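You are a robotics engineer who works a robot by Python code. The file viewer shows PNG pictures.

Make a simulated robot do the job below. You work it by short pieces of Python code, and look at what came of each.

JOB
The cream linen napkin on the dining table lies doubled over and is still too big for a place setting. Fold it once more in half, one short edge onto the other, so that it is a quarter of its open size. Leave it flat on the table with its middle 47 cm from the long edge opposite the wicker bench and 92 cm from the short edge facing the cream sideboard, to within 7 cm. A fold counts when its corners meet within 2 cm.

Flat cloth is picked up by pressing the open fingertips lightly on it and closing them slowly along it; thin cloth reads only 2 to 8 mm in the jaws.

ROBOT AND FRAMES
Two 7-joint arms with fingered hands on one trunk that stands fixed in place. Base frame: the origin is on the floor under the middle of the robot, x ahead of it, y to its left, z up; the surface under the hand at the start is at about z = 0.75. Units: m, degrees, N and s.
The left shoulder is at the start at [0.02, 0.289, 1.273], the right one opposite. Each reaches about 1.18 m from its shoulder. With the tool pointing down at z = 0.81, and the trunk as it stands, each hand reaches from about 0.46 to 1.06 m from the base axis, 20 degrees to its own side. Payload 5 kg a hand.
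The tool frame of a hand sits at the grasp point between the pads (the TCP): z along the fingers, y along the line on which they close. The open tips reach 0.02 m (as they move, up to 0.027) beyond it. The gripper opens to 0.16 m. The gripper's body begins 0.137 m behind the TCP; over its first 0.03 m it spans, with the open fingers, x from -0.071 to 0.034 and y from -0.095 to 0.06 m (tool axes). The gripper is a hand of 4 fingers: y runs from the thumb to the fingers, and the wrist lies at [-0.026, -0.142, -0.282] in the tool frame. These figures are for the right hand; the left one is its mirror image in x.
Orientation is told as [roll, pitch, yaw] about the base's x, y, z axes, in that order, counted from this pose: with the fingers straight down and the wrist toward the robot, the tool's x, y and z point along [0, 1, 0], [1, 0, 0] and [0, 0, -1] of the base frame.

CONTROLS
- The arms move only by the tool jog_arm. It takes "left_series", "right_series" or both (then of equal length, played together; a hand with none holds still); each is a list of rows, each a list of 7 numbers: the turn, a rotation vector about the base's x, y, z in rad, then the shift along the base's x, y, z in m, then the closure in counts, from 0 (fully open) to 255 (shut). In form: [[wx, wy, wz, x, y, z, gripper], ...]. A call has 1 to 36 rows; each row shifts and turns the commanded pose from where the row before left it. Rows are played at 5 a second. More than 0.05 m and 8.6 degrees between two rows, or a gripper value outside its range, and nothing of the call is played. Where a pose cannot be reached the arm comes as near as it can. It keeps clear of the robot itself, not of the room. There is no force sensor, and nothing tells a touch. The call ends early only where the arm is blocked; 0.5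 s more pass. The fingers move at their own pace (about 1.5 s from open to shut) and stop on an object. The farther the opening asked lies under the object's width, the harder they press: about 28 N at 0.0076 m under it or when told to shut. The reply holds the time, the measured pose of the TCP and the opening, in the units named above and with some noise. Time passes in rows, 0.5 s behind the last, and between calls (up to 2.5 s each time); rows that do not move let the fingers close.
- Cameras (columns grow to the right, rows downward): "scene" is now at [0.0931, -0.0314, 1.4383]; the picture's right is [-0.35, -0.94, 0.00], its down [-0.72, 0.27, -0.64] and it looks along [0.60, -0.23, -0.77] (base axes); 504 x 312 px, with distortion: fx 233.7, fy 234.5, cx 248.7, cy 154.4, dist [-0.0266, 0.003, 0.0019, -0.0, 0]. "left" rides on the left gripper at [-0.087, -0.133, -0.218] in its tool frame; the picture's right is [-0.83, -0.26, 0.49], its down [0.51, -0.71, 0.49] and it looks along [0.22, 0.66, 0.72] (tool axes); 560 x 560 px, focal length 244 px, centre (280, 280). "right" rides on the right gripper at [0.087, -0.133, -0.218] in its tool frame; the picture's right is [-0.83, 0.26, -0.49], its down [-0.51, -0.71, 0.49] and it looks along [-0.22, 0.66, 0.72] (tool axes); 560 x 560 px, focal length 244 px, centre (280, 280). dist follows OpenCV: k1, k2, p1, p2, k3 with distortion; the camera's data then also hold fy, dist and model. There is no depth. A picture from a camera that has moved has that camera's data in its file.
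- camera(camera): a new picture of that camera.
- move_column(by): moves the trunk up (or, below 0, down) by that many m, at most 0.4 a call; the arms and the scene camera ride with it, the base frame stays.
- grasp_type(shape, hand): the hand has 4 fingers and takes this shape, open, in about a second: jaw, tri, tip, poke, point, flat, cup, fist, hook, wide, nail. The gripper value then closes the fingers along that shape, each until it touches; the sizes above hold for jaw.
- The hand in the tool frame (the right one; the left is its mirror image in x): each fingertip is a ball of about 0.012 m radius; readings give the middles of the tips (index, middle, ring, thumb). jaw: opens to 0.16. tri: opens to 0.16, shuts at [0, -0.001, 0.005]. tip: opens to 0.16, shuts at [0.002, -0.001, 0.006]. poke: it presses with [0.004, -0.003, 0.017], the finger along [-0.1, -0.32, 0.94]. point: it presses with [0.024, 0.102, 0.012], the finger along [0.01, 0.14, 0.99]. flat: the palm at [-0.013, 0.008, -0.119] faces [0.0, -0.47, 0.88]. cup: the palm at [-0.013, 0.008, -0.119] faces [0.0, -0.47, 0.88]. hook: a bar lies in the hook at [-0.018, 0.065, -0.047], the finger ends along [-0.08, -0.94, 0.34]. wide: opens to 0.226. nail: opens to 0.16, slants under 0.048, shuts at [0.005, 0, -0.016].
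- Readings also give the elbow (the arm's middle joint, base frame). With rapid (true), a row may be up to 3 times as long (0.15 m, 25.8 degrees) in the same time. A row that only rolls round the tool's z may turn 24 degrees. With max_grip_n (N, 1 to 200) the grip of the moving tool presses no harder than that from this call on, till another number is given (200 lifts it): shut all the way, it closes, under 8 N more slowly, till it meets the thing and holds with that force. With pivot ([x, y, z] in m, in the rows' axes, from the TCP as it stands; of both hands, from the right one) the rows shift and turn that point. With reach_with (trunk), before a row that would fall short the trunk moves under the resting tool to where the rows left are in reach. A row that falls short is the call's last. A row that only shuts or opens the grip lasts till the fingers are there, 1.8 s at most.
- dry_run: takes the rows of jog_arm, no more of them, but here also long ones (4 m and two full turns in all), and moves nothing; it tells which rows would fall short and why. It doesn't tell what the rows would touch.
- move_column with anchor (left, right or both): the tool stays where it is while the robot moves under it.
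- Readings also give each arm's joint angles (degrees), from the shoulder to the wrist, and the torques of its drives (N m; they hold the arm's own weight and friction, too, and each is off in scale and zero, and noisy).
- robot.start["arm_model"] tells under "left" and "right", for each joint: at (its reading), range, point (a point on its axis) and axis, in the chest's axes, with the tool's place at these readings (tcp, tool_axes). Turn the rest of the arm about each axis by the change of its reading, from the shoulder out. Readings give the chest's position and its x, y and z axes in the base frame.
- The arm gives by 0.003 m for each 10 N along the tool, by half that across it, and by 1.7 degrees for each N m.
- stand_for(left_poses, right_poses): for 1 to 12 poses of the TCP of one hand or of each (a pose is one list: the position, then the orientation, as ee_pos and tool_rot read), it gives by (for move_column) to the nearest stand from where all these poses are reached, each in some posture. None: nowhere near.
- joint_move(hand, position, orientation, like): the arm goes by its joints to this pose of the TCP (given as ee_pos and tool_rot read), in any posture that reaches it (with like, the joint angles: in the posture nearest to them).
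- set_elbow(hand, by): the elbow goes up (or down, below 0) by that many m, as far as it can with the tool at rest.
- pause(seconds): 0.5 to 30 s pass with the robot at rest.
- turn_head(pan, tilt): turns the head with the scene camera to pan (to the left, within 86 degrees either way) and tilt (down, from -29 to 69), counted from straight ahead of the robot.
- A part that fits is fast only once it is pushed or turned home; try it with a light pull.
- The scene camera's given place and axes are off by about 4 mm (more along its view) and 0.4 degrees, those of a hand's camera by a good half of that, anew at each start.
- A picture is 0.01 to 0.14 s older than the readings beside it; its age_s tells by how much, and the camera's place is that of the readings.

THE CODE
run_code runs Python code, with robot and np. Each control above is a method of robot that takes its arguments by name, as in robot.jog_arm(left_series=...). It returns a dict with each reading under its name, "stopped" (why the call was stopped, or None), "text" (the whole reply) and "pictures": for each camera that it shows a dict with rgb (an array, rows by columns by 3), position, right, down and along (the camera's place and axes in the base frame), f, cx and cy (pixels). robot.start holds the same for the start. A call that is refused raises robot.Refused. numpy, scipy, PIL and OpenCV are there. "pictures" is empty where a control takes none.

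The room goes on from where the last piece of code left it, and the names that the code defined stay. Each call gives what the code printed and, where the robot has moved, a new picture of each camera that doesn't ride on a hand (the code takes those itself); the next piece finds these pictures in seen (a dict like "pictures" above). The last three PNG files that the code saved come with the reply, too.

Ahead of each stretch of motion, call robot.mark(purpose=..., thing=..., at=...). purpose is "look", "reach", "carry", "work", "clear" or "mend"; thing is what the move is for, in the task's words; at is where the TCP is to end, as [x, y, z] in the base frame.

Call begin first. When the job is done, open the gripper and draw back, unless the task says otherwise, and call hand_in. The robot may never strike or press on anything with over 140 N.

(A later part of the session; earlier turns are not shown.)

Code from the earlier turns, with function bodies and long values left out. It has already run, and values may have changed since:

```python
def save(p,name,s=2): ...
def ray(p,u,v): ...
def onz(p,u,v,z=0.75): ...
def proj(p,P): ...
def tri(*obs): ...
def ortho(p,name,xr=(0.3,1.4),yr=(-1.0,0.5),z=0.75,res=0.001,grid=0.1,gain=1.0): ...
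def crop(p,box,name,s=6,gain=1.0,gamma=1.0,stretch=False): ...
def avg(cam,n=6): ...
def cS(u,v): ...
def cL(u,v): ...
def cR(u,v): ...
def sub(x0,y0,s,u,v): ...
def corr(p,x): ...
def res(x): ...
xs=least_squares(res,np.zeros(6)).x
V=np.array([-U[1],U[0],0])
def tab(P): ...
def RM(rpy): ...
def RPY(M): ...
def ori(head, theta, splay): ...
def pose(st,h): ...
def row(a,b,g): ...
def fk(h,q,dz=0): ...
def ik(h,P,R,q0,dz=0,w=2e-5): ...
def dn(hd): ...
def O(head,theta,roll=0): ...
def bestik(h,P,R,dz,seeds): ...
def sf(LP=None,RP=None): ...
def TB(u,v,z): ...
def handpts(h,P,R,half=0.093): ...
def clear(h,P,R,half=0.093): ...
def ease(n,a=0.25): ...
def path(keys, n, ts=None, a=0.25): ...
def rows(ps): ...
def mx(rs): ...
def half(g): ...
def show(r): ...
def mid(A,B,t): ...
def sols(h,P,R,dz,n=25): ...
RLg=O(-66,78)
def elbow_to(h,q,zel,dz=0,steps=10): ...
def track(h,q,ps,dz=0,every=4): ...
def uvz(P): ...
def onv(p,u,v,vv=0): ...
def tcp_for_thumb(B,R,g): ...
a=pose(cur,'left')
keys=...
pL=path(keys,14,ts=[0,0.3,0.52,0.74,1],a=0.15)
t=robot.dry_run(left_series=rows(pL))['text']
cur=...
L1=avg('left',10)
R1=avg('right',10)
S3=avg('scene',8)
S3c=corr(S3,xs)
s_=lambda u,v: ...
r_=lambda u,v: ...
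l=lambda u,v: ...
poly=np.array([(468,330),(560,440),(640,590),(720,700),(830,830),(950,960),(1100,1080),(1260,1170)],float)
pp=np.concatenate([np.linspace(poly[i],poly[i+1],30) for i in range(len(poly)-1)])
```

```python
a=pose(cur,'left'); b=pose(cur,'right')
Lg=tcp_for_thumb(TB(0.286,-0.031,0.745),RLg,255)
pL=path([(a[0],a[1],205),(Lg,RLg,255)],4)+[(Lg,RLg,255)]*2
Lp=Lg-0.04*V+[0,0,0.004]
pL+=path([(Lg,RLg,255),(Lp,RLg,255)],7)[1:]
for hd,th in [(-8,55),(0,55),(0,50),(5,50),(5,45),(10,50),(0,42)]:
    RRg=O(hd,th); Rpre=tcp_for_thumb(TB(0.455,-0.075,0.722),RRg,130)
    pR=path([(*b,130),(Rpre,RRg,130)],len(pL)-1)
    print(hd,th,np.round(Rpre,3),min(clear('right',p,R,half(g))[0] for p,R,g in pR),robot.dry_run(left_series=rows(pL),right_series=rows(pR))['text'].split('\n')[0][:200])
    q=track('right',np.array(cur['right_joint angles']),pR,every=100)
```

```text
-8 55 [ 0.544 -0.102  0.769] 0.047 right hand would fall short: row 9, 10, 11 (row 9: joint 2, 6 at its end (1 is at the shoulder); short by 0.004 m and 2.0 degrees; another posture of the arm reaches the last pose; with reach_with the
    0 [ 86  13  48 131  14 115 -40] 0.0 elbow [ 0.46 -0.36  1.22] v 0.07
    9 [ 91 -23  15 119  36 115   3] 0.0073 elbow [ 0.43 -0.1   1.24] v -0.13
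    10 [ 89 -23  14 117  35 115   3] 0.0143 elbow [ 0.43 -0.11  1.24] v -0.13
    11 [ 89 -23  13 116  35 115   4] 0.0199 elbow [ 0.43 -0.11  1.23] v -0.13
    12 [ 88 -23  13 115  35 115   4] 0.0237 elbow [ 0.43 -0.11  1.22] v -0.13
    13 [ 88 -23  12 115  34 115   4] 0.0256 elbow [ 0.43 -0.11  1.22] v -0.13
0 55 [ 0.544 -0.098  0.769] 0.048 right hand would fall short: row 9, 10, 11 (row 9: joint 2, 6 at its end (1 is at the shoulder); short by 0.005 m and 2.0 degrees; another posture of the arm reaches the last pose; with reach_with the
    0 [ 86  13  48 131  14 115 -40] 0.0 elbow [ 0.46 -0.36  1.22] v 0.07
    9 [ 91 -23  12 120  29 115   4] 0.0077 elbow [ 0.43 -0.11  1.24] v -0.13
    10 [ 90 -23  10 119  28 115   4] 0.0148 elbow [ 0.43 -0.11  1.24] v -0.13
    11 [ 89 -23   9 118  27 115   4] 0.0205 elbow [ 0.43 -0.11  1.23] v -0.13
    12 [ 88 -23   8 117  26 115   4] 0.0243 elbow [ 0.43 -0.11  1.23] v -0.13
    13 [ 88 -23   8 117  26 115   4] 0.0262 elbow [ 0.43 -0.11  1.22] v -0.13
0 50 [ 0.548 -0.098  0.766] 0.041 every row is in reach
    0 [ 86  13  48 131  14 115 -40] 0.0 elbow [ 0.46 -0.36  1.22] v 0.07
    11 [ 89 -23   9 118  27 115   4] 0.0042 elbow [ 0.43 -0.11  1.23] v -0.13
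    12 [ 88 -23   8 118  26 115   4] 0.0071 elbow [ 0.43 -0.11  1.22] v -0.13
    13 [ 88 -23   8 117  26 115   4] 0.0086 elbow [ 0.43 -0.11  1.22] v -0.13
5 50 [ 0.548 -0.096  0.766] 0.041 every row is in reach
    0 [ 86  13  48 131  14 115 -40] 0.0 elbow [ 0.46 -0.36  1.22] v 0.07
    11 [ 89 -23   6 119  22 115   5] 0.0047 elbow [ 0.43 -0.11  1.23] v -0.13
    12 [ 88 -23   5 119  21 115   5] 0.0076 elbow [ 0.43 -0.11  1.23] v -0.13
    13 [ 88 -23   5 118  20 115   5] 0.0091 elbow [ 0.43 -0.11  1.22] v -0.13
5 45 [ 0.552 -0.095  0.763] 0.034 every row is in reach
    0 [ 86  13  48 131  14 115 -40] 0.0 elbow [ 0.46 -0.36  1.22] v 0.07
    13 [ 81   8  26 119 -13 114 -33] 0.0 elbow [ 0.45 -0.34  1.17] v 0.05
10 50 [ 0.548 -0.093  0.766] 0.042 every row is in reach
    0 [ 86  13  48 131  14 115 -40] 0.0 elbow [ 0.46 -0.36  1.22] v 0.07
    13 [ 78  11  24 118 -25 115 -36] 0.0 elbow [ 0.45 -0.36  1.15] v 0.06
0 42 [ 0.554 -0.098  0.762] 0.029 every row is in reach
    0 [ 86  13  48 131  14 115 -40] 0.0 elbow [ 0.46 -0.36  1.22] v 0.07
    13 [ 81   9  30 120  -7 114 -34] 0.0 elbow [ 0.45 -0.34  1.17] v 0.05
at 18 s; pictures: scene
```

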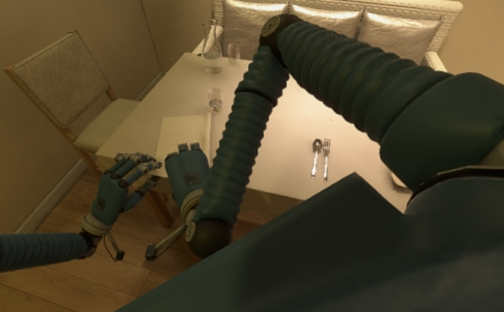

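```python
RRg=O(5,45); Rpre=tcp_for_thumb(TB(0.455,-0.078,0.724),RRg,130)
pR=path([(*b,130),(Rpre,RRg,130)],len(pL)-1)
t=robot.dry_run(left_series=rows(pL),right_series=rows(pR))['text']; print(t.split('\n')[0],[clear('right',p,R,half(g))[0] for p,R,g in pR][-3:])
if t.startswith('every row'):
    robot.mark(purpose='work',thing='napkin: grip its left corner and draw the near edge over the table edge',at=[float(x) for x in Lp])
    cur=robot.jog_arm(left_series=rows(pL),right_series=rows(pR)); show(cur)
    L1=avg('left',4);R1=avg('right',4); crop(L1,(220,220,460,420),'l.png',6,stretch=True,gamma=0.8); crop(R1,(90,220,340,430),'r.png',6,stretch=True,gamma=0.8)
```

```text
every row is in reach [np.float64(0.042), np.float64(0.039), np.float64(0.037)]
t 21.0 stopped None
left [0.6373 0.0218 0.7605] [0.5, -77.9, -66.4] open 0.0 elbow [0.4057, 0.3942, 1.0701] q [66.1, 15.7, 27.3, 59.4, -90.7, 96.4, 6.2]
   tips uvz [[0.302, -0.0717, 0.7677], [0.2706, -0.0639, 0.7629], [0.2405, -0.0574, 0.7649], [0.2877, -0.0748, 0.7486]]
right [ 0.5493 -0.0943  0.7647] [-0.2, -44.9, 4.9] open 0.0783 elbow [0.4547, -0.3338, 1.1722] q [80.5, 7.7, 26.3, 120.2, -13.3, 115.7, -33.3]
   tips uvz [[0.3928, -0.0376, 0.7961], [0.4116, -0.0151, 0.7971], [0.4318, 0.0047, 0.8025], [0.4554, -0.0772, 0.724]]
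at 21 s; pictures: scene, l.png, r.png
```

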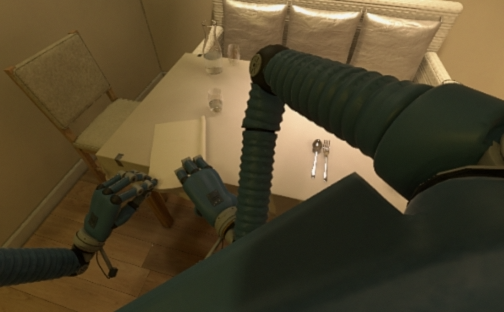

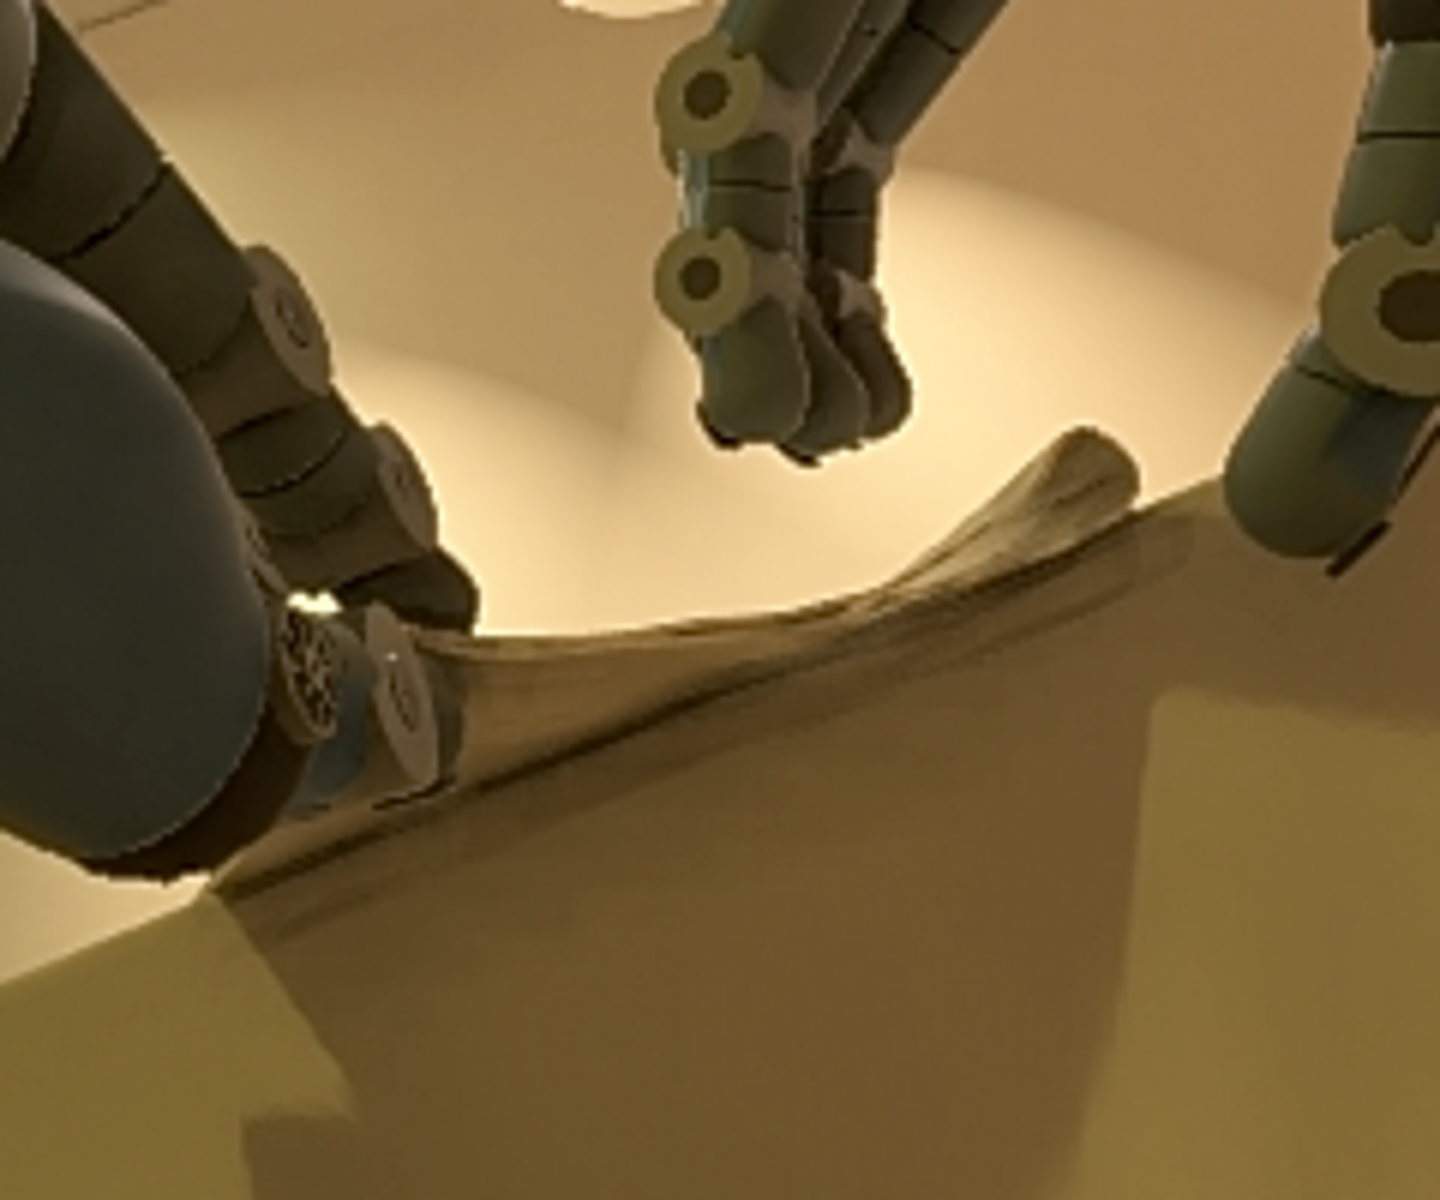

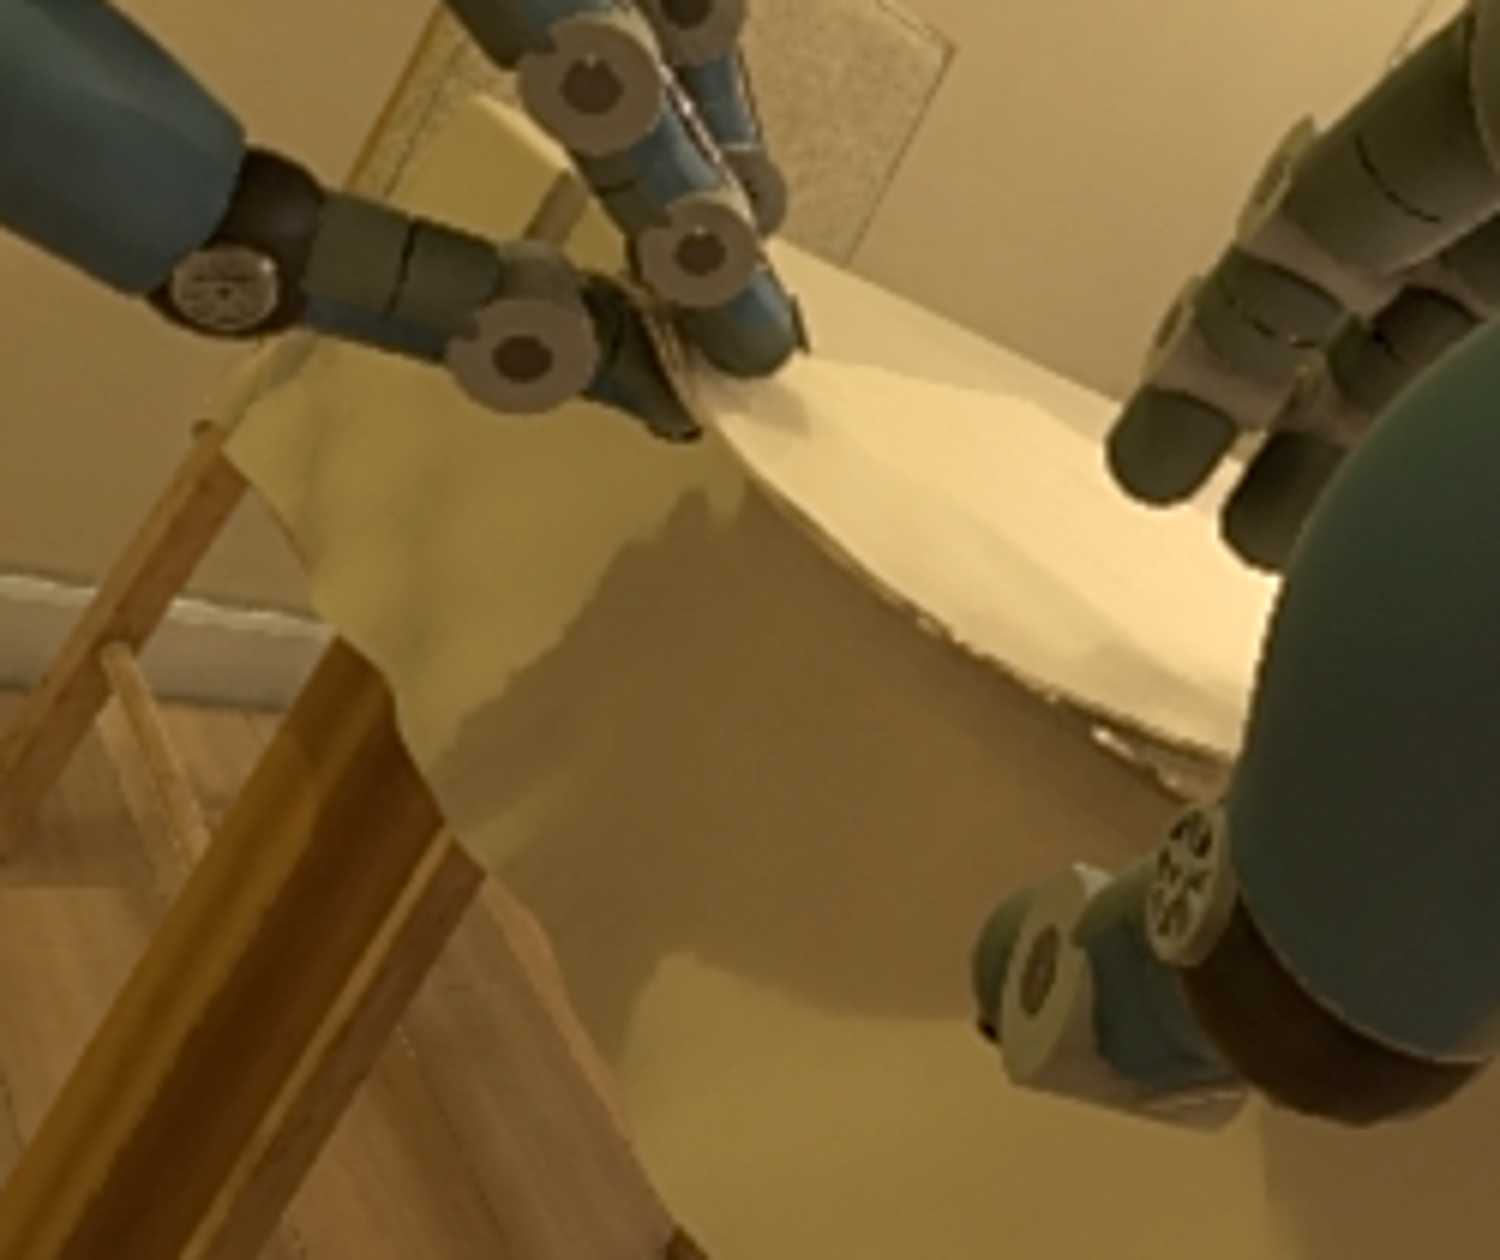

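```python
l=lambda u,v: sub(220,220,6,u,v); r_=lambda u,v: sub(90,220,6,u,v)
def curve(pa,qa,pb,polyb):
    pp=np.concatenate([np.linspace(polyb[i],polyb[i+1],30) for i in range(len(polyb)-1)])
    out=[]
    for q in qa:
        best=min((tri((pa,*q),(pb,*w)) for w in pp),key=lambda a:a[1][0]); out.append(best[0]); print(np.round(q),uvz(best[0]),round(best[1][0],4))
    return out
curve(L1,[l(*q) for q in [(430,635),(520,640),(650,632),(780,615),(870,590),(940,550),(980,510)]],R1,np.array([r_(*q) for q in [(645,310),(700,420),(760,485),(860,565),(930,620),(1040,690),(1130,730),(1230,760)]]))
curve(L1,[l(*q) for q in [(880,610),(950,590),(1000,570)]],R1,np.array([r_(*q) for q in [(930,630),(1040,700),(1100,742),(1190,800)]]))
for vv in (-0.015,-0.025,-0.035): print(vv,[uvz(onv(L1,*l(*q),vv)) for q in [(1140,490),(1085,427),(1125,515)]])
print('left edge crossing',uvz(onv(L1,*l(212,890),-0.003)))
S3=corr(avg('scene',6),xs); crop(S3,(130,105,240,205),'s.png',10,stretch=True)
print(cur['left_fingertips'])
```

```text
[291. 325.] [ 0.3007 -0.0903  0.7586] 0.0002
[306. 326.] [ 0.3148 -0.0871  0.7528] 0.0002
[328. 325.] [ 0.3375 -0.0794  0.7475] 0.0
[350. 322.] [ 0.364  -0.065   0.7451] 0.0
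[365. 318.] [ 0.3846 -0.0564  0.745 ] 0.0001
[376. 311.] [ 0.4014 -0.0552  0.7473] 0.0001
[383. 305.] [ 0.4103 -0.0606  0.7501] 0.0
[366. 321.] [ 0.3863 -0.0508  0.7422] 0.0001
[378. 318.] [ 0.4049 -0.0405  0.7428] 0.0
[386. 315.] [ 0.4181 -0.0364  0.7435] 0.0
-0.015 [array([ 0.4661, -0.015 ,  0.7526]), array([ 0.4644, -0.015 ,  0.7707]), array([ 0.4596, -0.015 ,  0.7488])]
-0.025 [array([ 0.4603, -0.025 ,  0.7503]), array([ 0.4587, -0.025 ,  0.7678]), array([ 0.454 , -0.025 ,  0.7466])]
-0.035 [array([ 0.4545, -0.035 ,  0.7479]), array([ 0.4529, -0.035 ,  0.7648]), array([ 0.4484, -0.035 ,  0.7443])]
left edge crossing [ 0.2416 -0.003   0.7533]
[[-0.0134, 0.0092, 0.0085], [0.0187, 0.0037, 0.0058], [0.0492, 0.0046, 0.0011], [-0.0011, -0.0112, 0.0047]]
at 21 s; pictures: s.png
```

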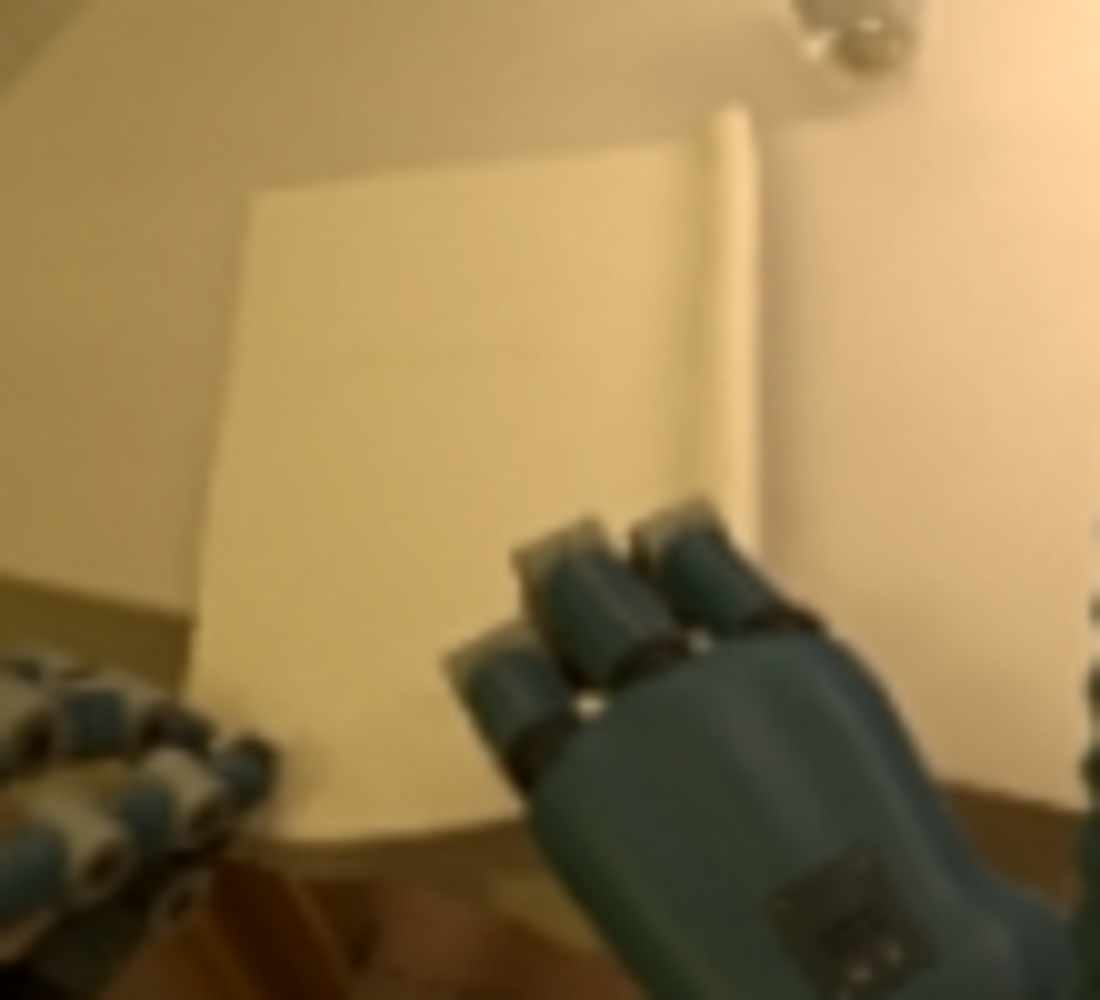

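```python
a=pose(cur,'left'); b=pose(cur,'right')
keys=[(b[0],b[1],130)]+[(tcp_for_thumb(TB(*B),RRg,g),RRg,g) for B,g in [((0.441,-0.040,0.709),110),((0.433,-0.0205,0.713),112),((0.433,-0.020,0.733),150),((0.432,-0.018,0.752),185)]]
pR=path(keys,12,ts=[0,0.33,0.52,0.76,1],a=0.15)
Lp2=Lp-0.008*V+[0,0,0.004]
pL=path([(Lp,RLg,255),(Lp2,RLg,255)],4); pL+= [pL[-1]]*8
print([clear('right',p,R,half(g))[:2] for p,R,g in pR])
t=robot.dry_run(left_series=rows(pL),right_series=rows(pR))['text']; print(t.split('\n')[0])
if t.startswith('every row'):
    robot.mark(purpose='reach',thing='near right corner of the napkin',at=[float(x) for x in keys[-1][0]])
    cur=robot.jog_arm(left_series=rows(pL),right_series=rows(pR)); show(cur)
    L1=avg('left',4);R1=avg('right',4); crop(L1,(260,230,460,380),'l.png',7,stretch=True,gamma=0.8); crop(R1,(120,250,340,430),'r.png',6,stretch=True,gamma=0.8)
```

```text
[(np.float64(0.036), 1), (np.float64(0.033), 1), (np.float64(0.03), 1), (np.float64(0.028), 1), (np.float64(0.028), 0), (np.float64(0.017), 3), (np.float64(0.007), 3), (np.float64(0.006), 3), (np.float64(0.006), 3), (np.float64(0.006), 3), (np.float64(0.006), 3), (np.float64(0.005), 3), (np.float64(0.004), 3)]
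every row is in reach
t 24.1 stopped None
left [0.6326 0.0263 0.7655] [0.5, -77.9, -66.5] open 0.0 elbow [0.4062, 0.4035, 1.0745] q [66.8, 16.9, 27.8, 61.5, -91.9, 96.2, 5.3]
   tips uvz [[0.3022, -0.0782, 0.7727], [0.2708, -0.0704, 0.7679], [0.2407, -0.0638, 0.7699], [0.2878, -0.0813, 0.7536]]
right [ 0.5972 -0.1199  0.7826] [0.3, -45.2, 5.0] open 0.0428 elbow [0.4578, -0.3621, 1.2127] q [85.9, 11.4, 24.9, 119.7, -14.4, 109.0, -31.5]
   tips uvz [[0.3876, 0.0044, 0.7991], [0.4042, 0.0284, 0.8029], [0.4269, 0.0475, 0.805], [0.4284, -0.0169, 0.7588]]
at 24 s; pictures: scene, l.png, r.png
```

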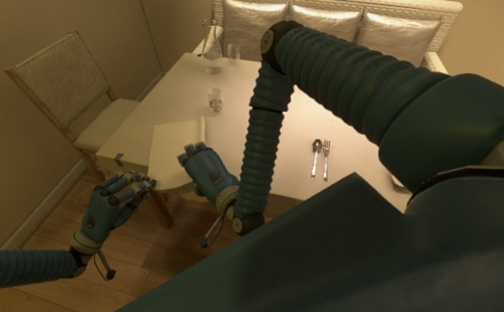

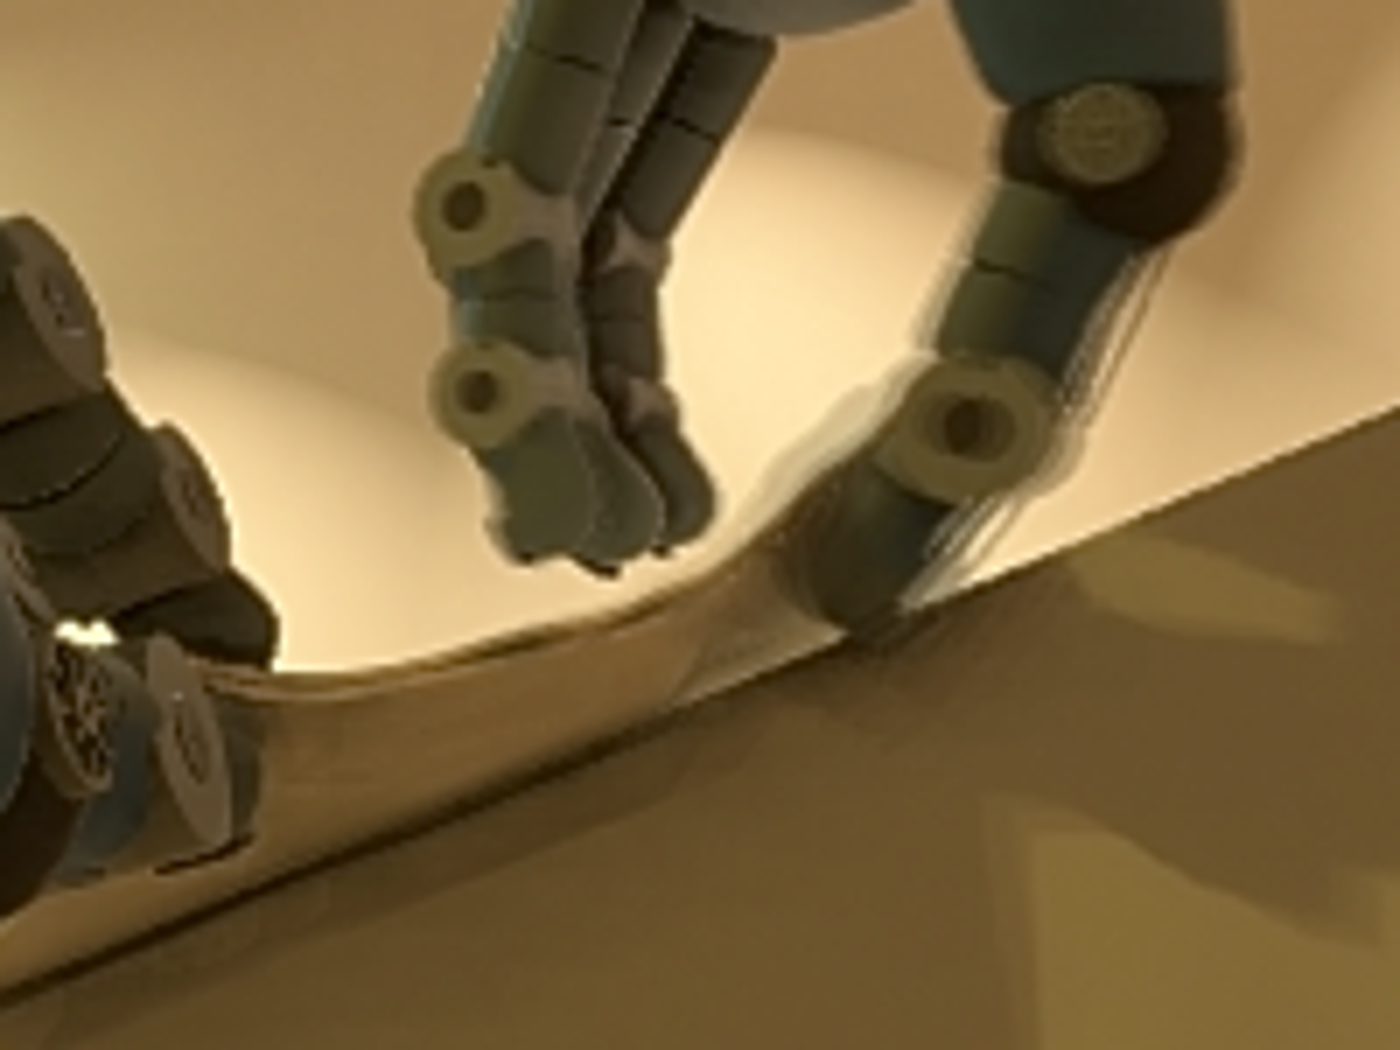

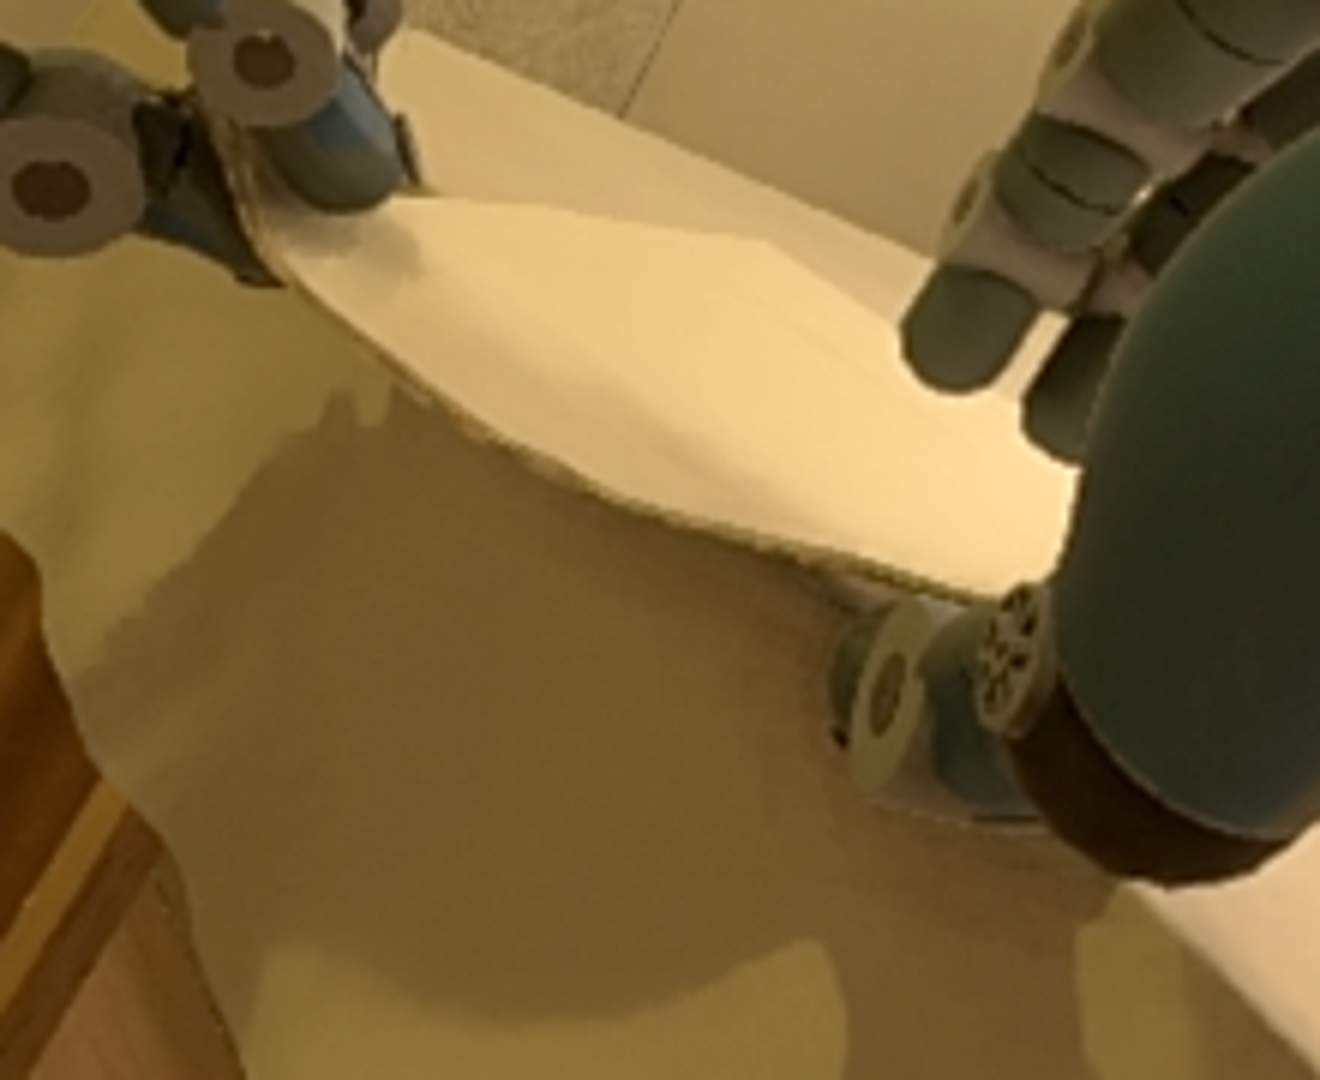

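```python
L1=avg('left',6);R1=avg('right',6); crop(L1,(320,250,430,350),'l.png',12,stretch=True,gamma=0.8); crop(R1,(210,310,320,400),'r.png',12,stretch=True,gamma=0.8)
```

```text
at 24 s; pictures: l.png, r.png
```

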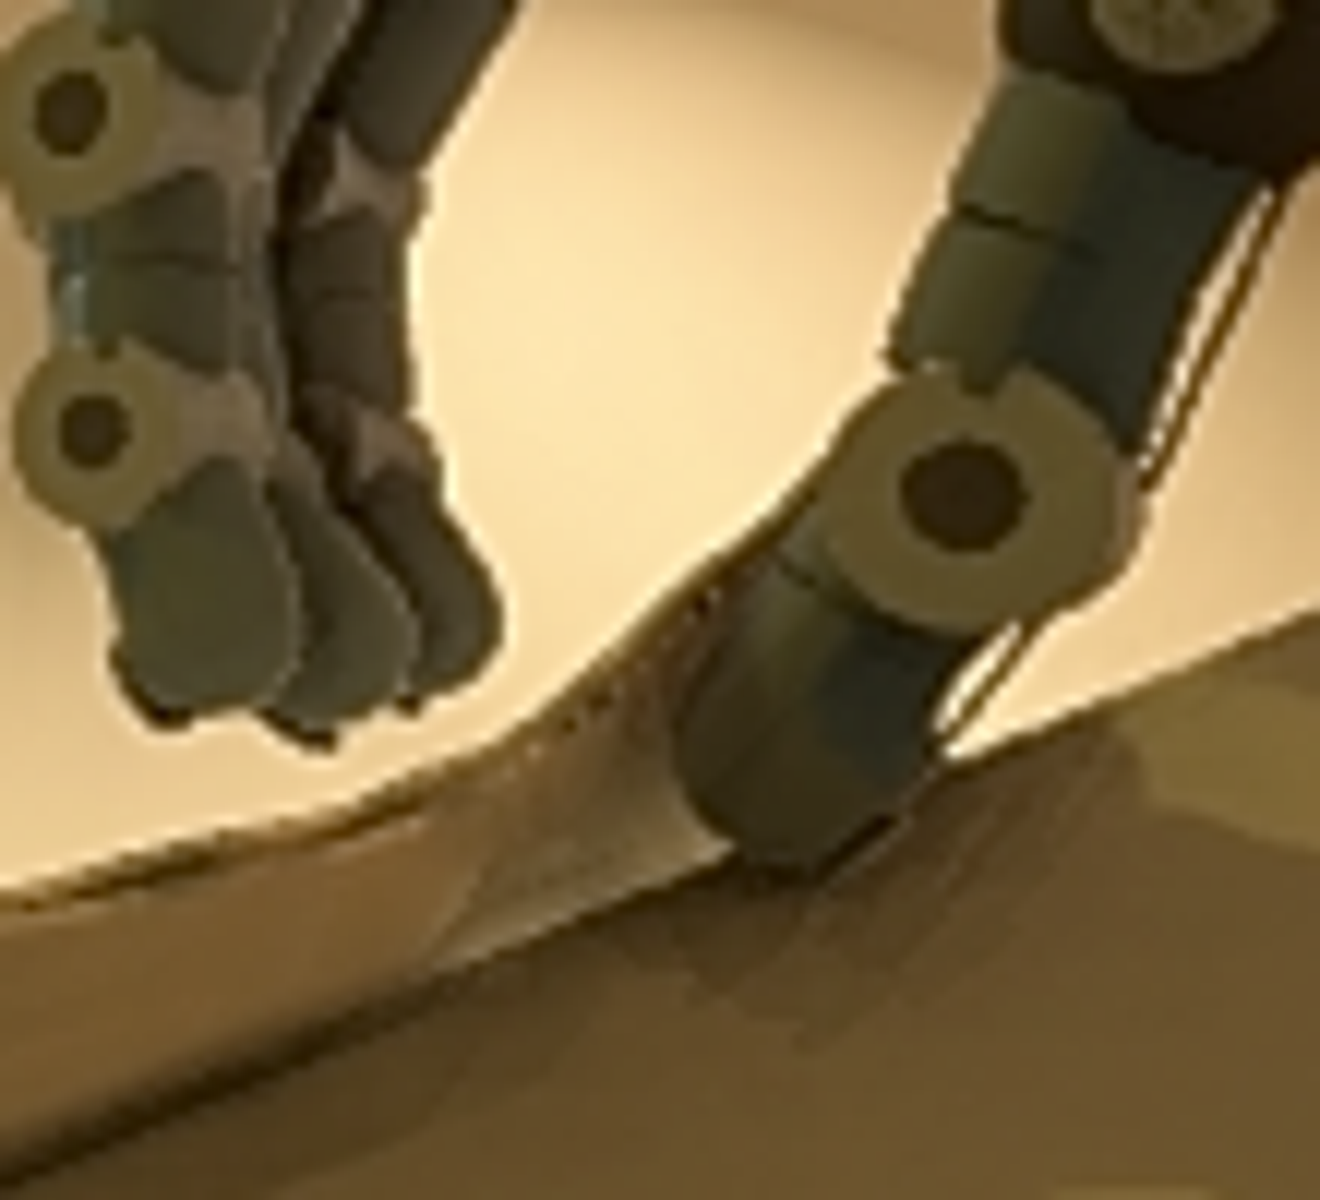

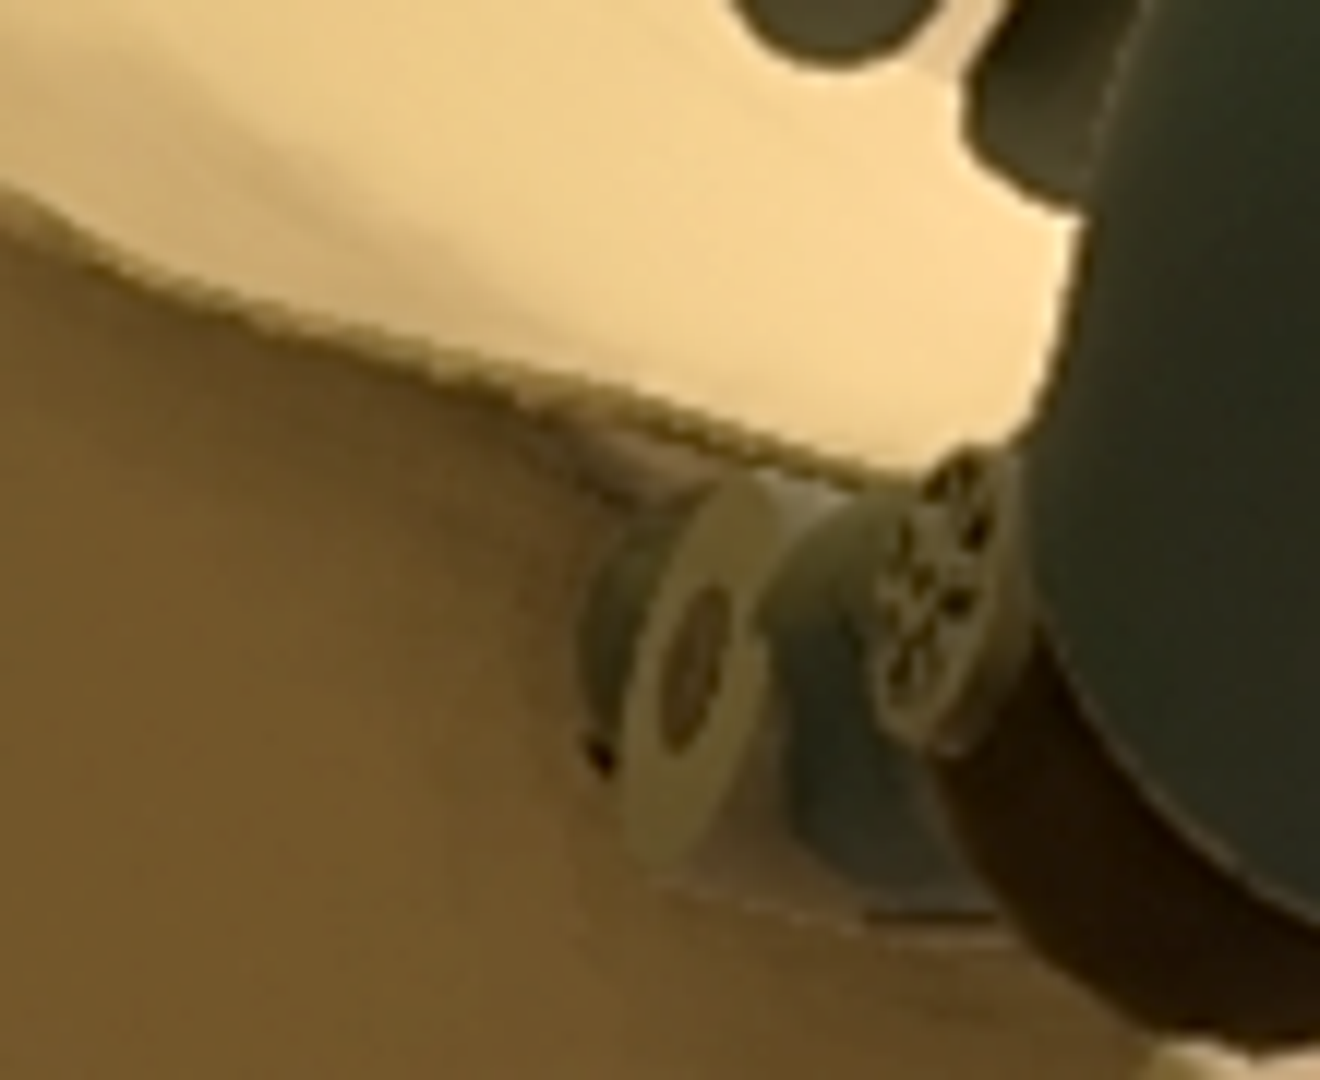

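```python
Rc=keys[-1][0]
Rg=tcp_for_thumb(TB(0.432,-0.018,0.760),RRg,255)
pR=path([(Rc,RRg,185),(Rg,RRg,255)],5)+[(Rg,RRg,255)]
robot.mark(purpose='reach',thing='near right corner of the napkin (grip)',at=[float(x) for x in Rg])
cur=robot.jog_arm(right_series=rows(pR)); show(cur); print(cur['right_fingertips'],Rg,Lp2)
```

```text
t 26.3 stopped None
left [0.6326 0.0264 0.7655] [0.5, -77.9, -66.5] open 0.0 elbow [0.4062, 0.4035, 1.0745] q [66.8, 16.9, 27.8, 61.5, -91.9, 96.2, 5.3]
   tips uvz [[0.3021, -0.0783, 0.7727], [0.2708, -0.0705, 0.7679], [0.2407, -0.0639, 0.7699], [0.2878, -0.0814, 0.7536]]
right [ 0.5826 -0.1204  0.7749] [0.3, -45.3, 5.0] open 0.0 elbow [0.456, -0.3592, 1.1988] q [84.3, 11.0, 24.4, 120.1, -15.0, 111.1, -31.4]
   tips uvz [[0.4086, -0.0144, 0.775], [0.4304, 0.0059, 0.7745], [0.4514, 0.0268, 0.778], [0.4297, -0.0176, 0.7597]]
[[0.0107, 0.0085, 0.0085], [-0.0188, 0.0055, 0.006], [-0.0483, 0.006, 0.0014], [-0.0003, -0.0152, 0.0063]] [ 0.580524   -0.12201506  0.77371787] [0.63451498 0.02561556 0.76781679]
at 26 s; pictures: scene
```

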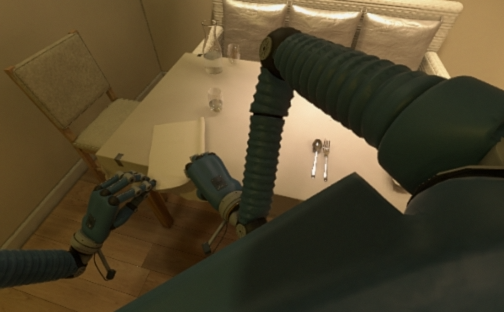

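```python
L1=avg('left',5);R1=avg('right',5); crop(L1,(260,230,460,380),'l.png',7,stretch=True,gamma=0.8); crop(R1,(120,250,340,430),'r.png',6,stretch=True,gamma=0.8)
S3=corr(avg('scene',6),xs); crop(S3,(130,105,240,205),'s.png',10,stretch=True)
```

```text
at 32 s; pictures: l.png, r.png, s.png
```

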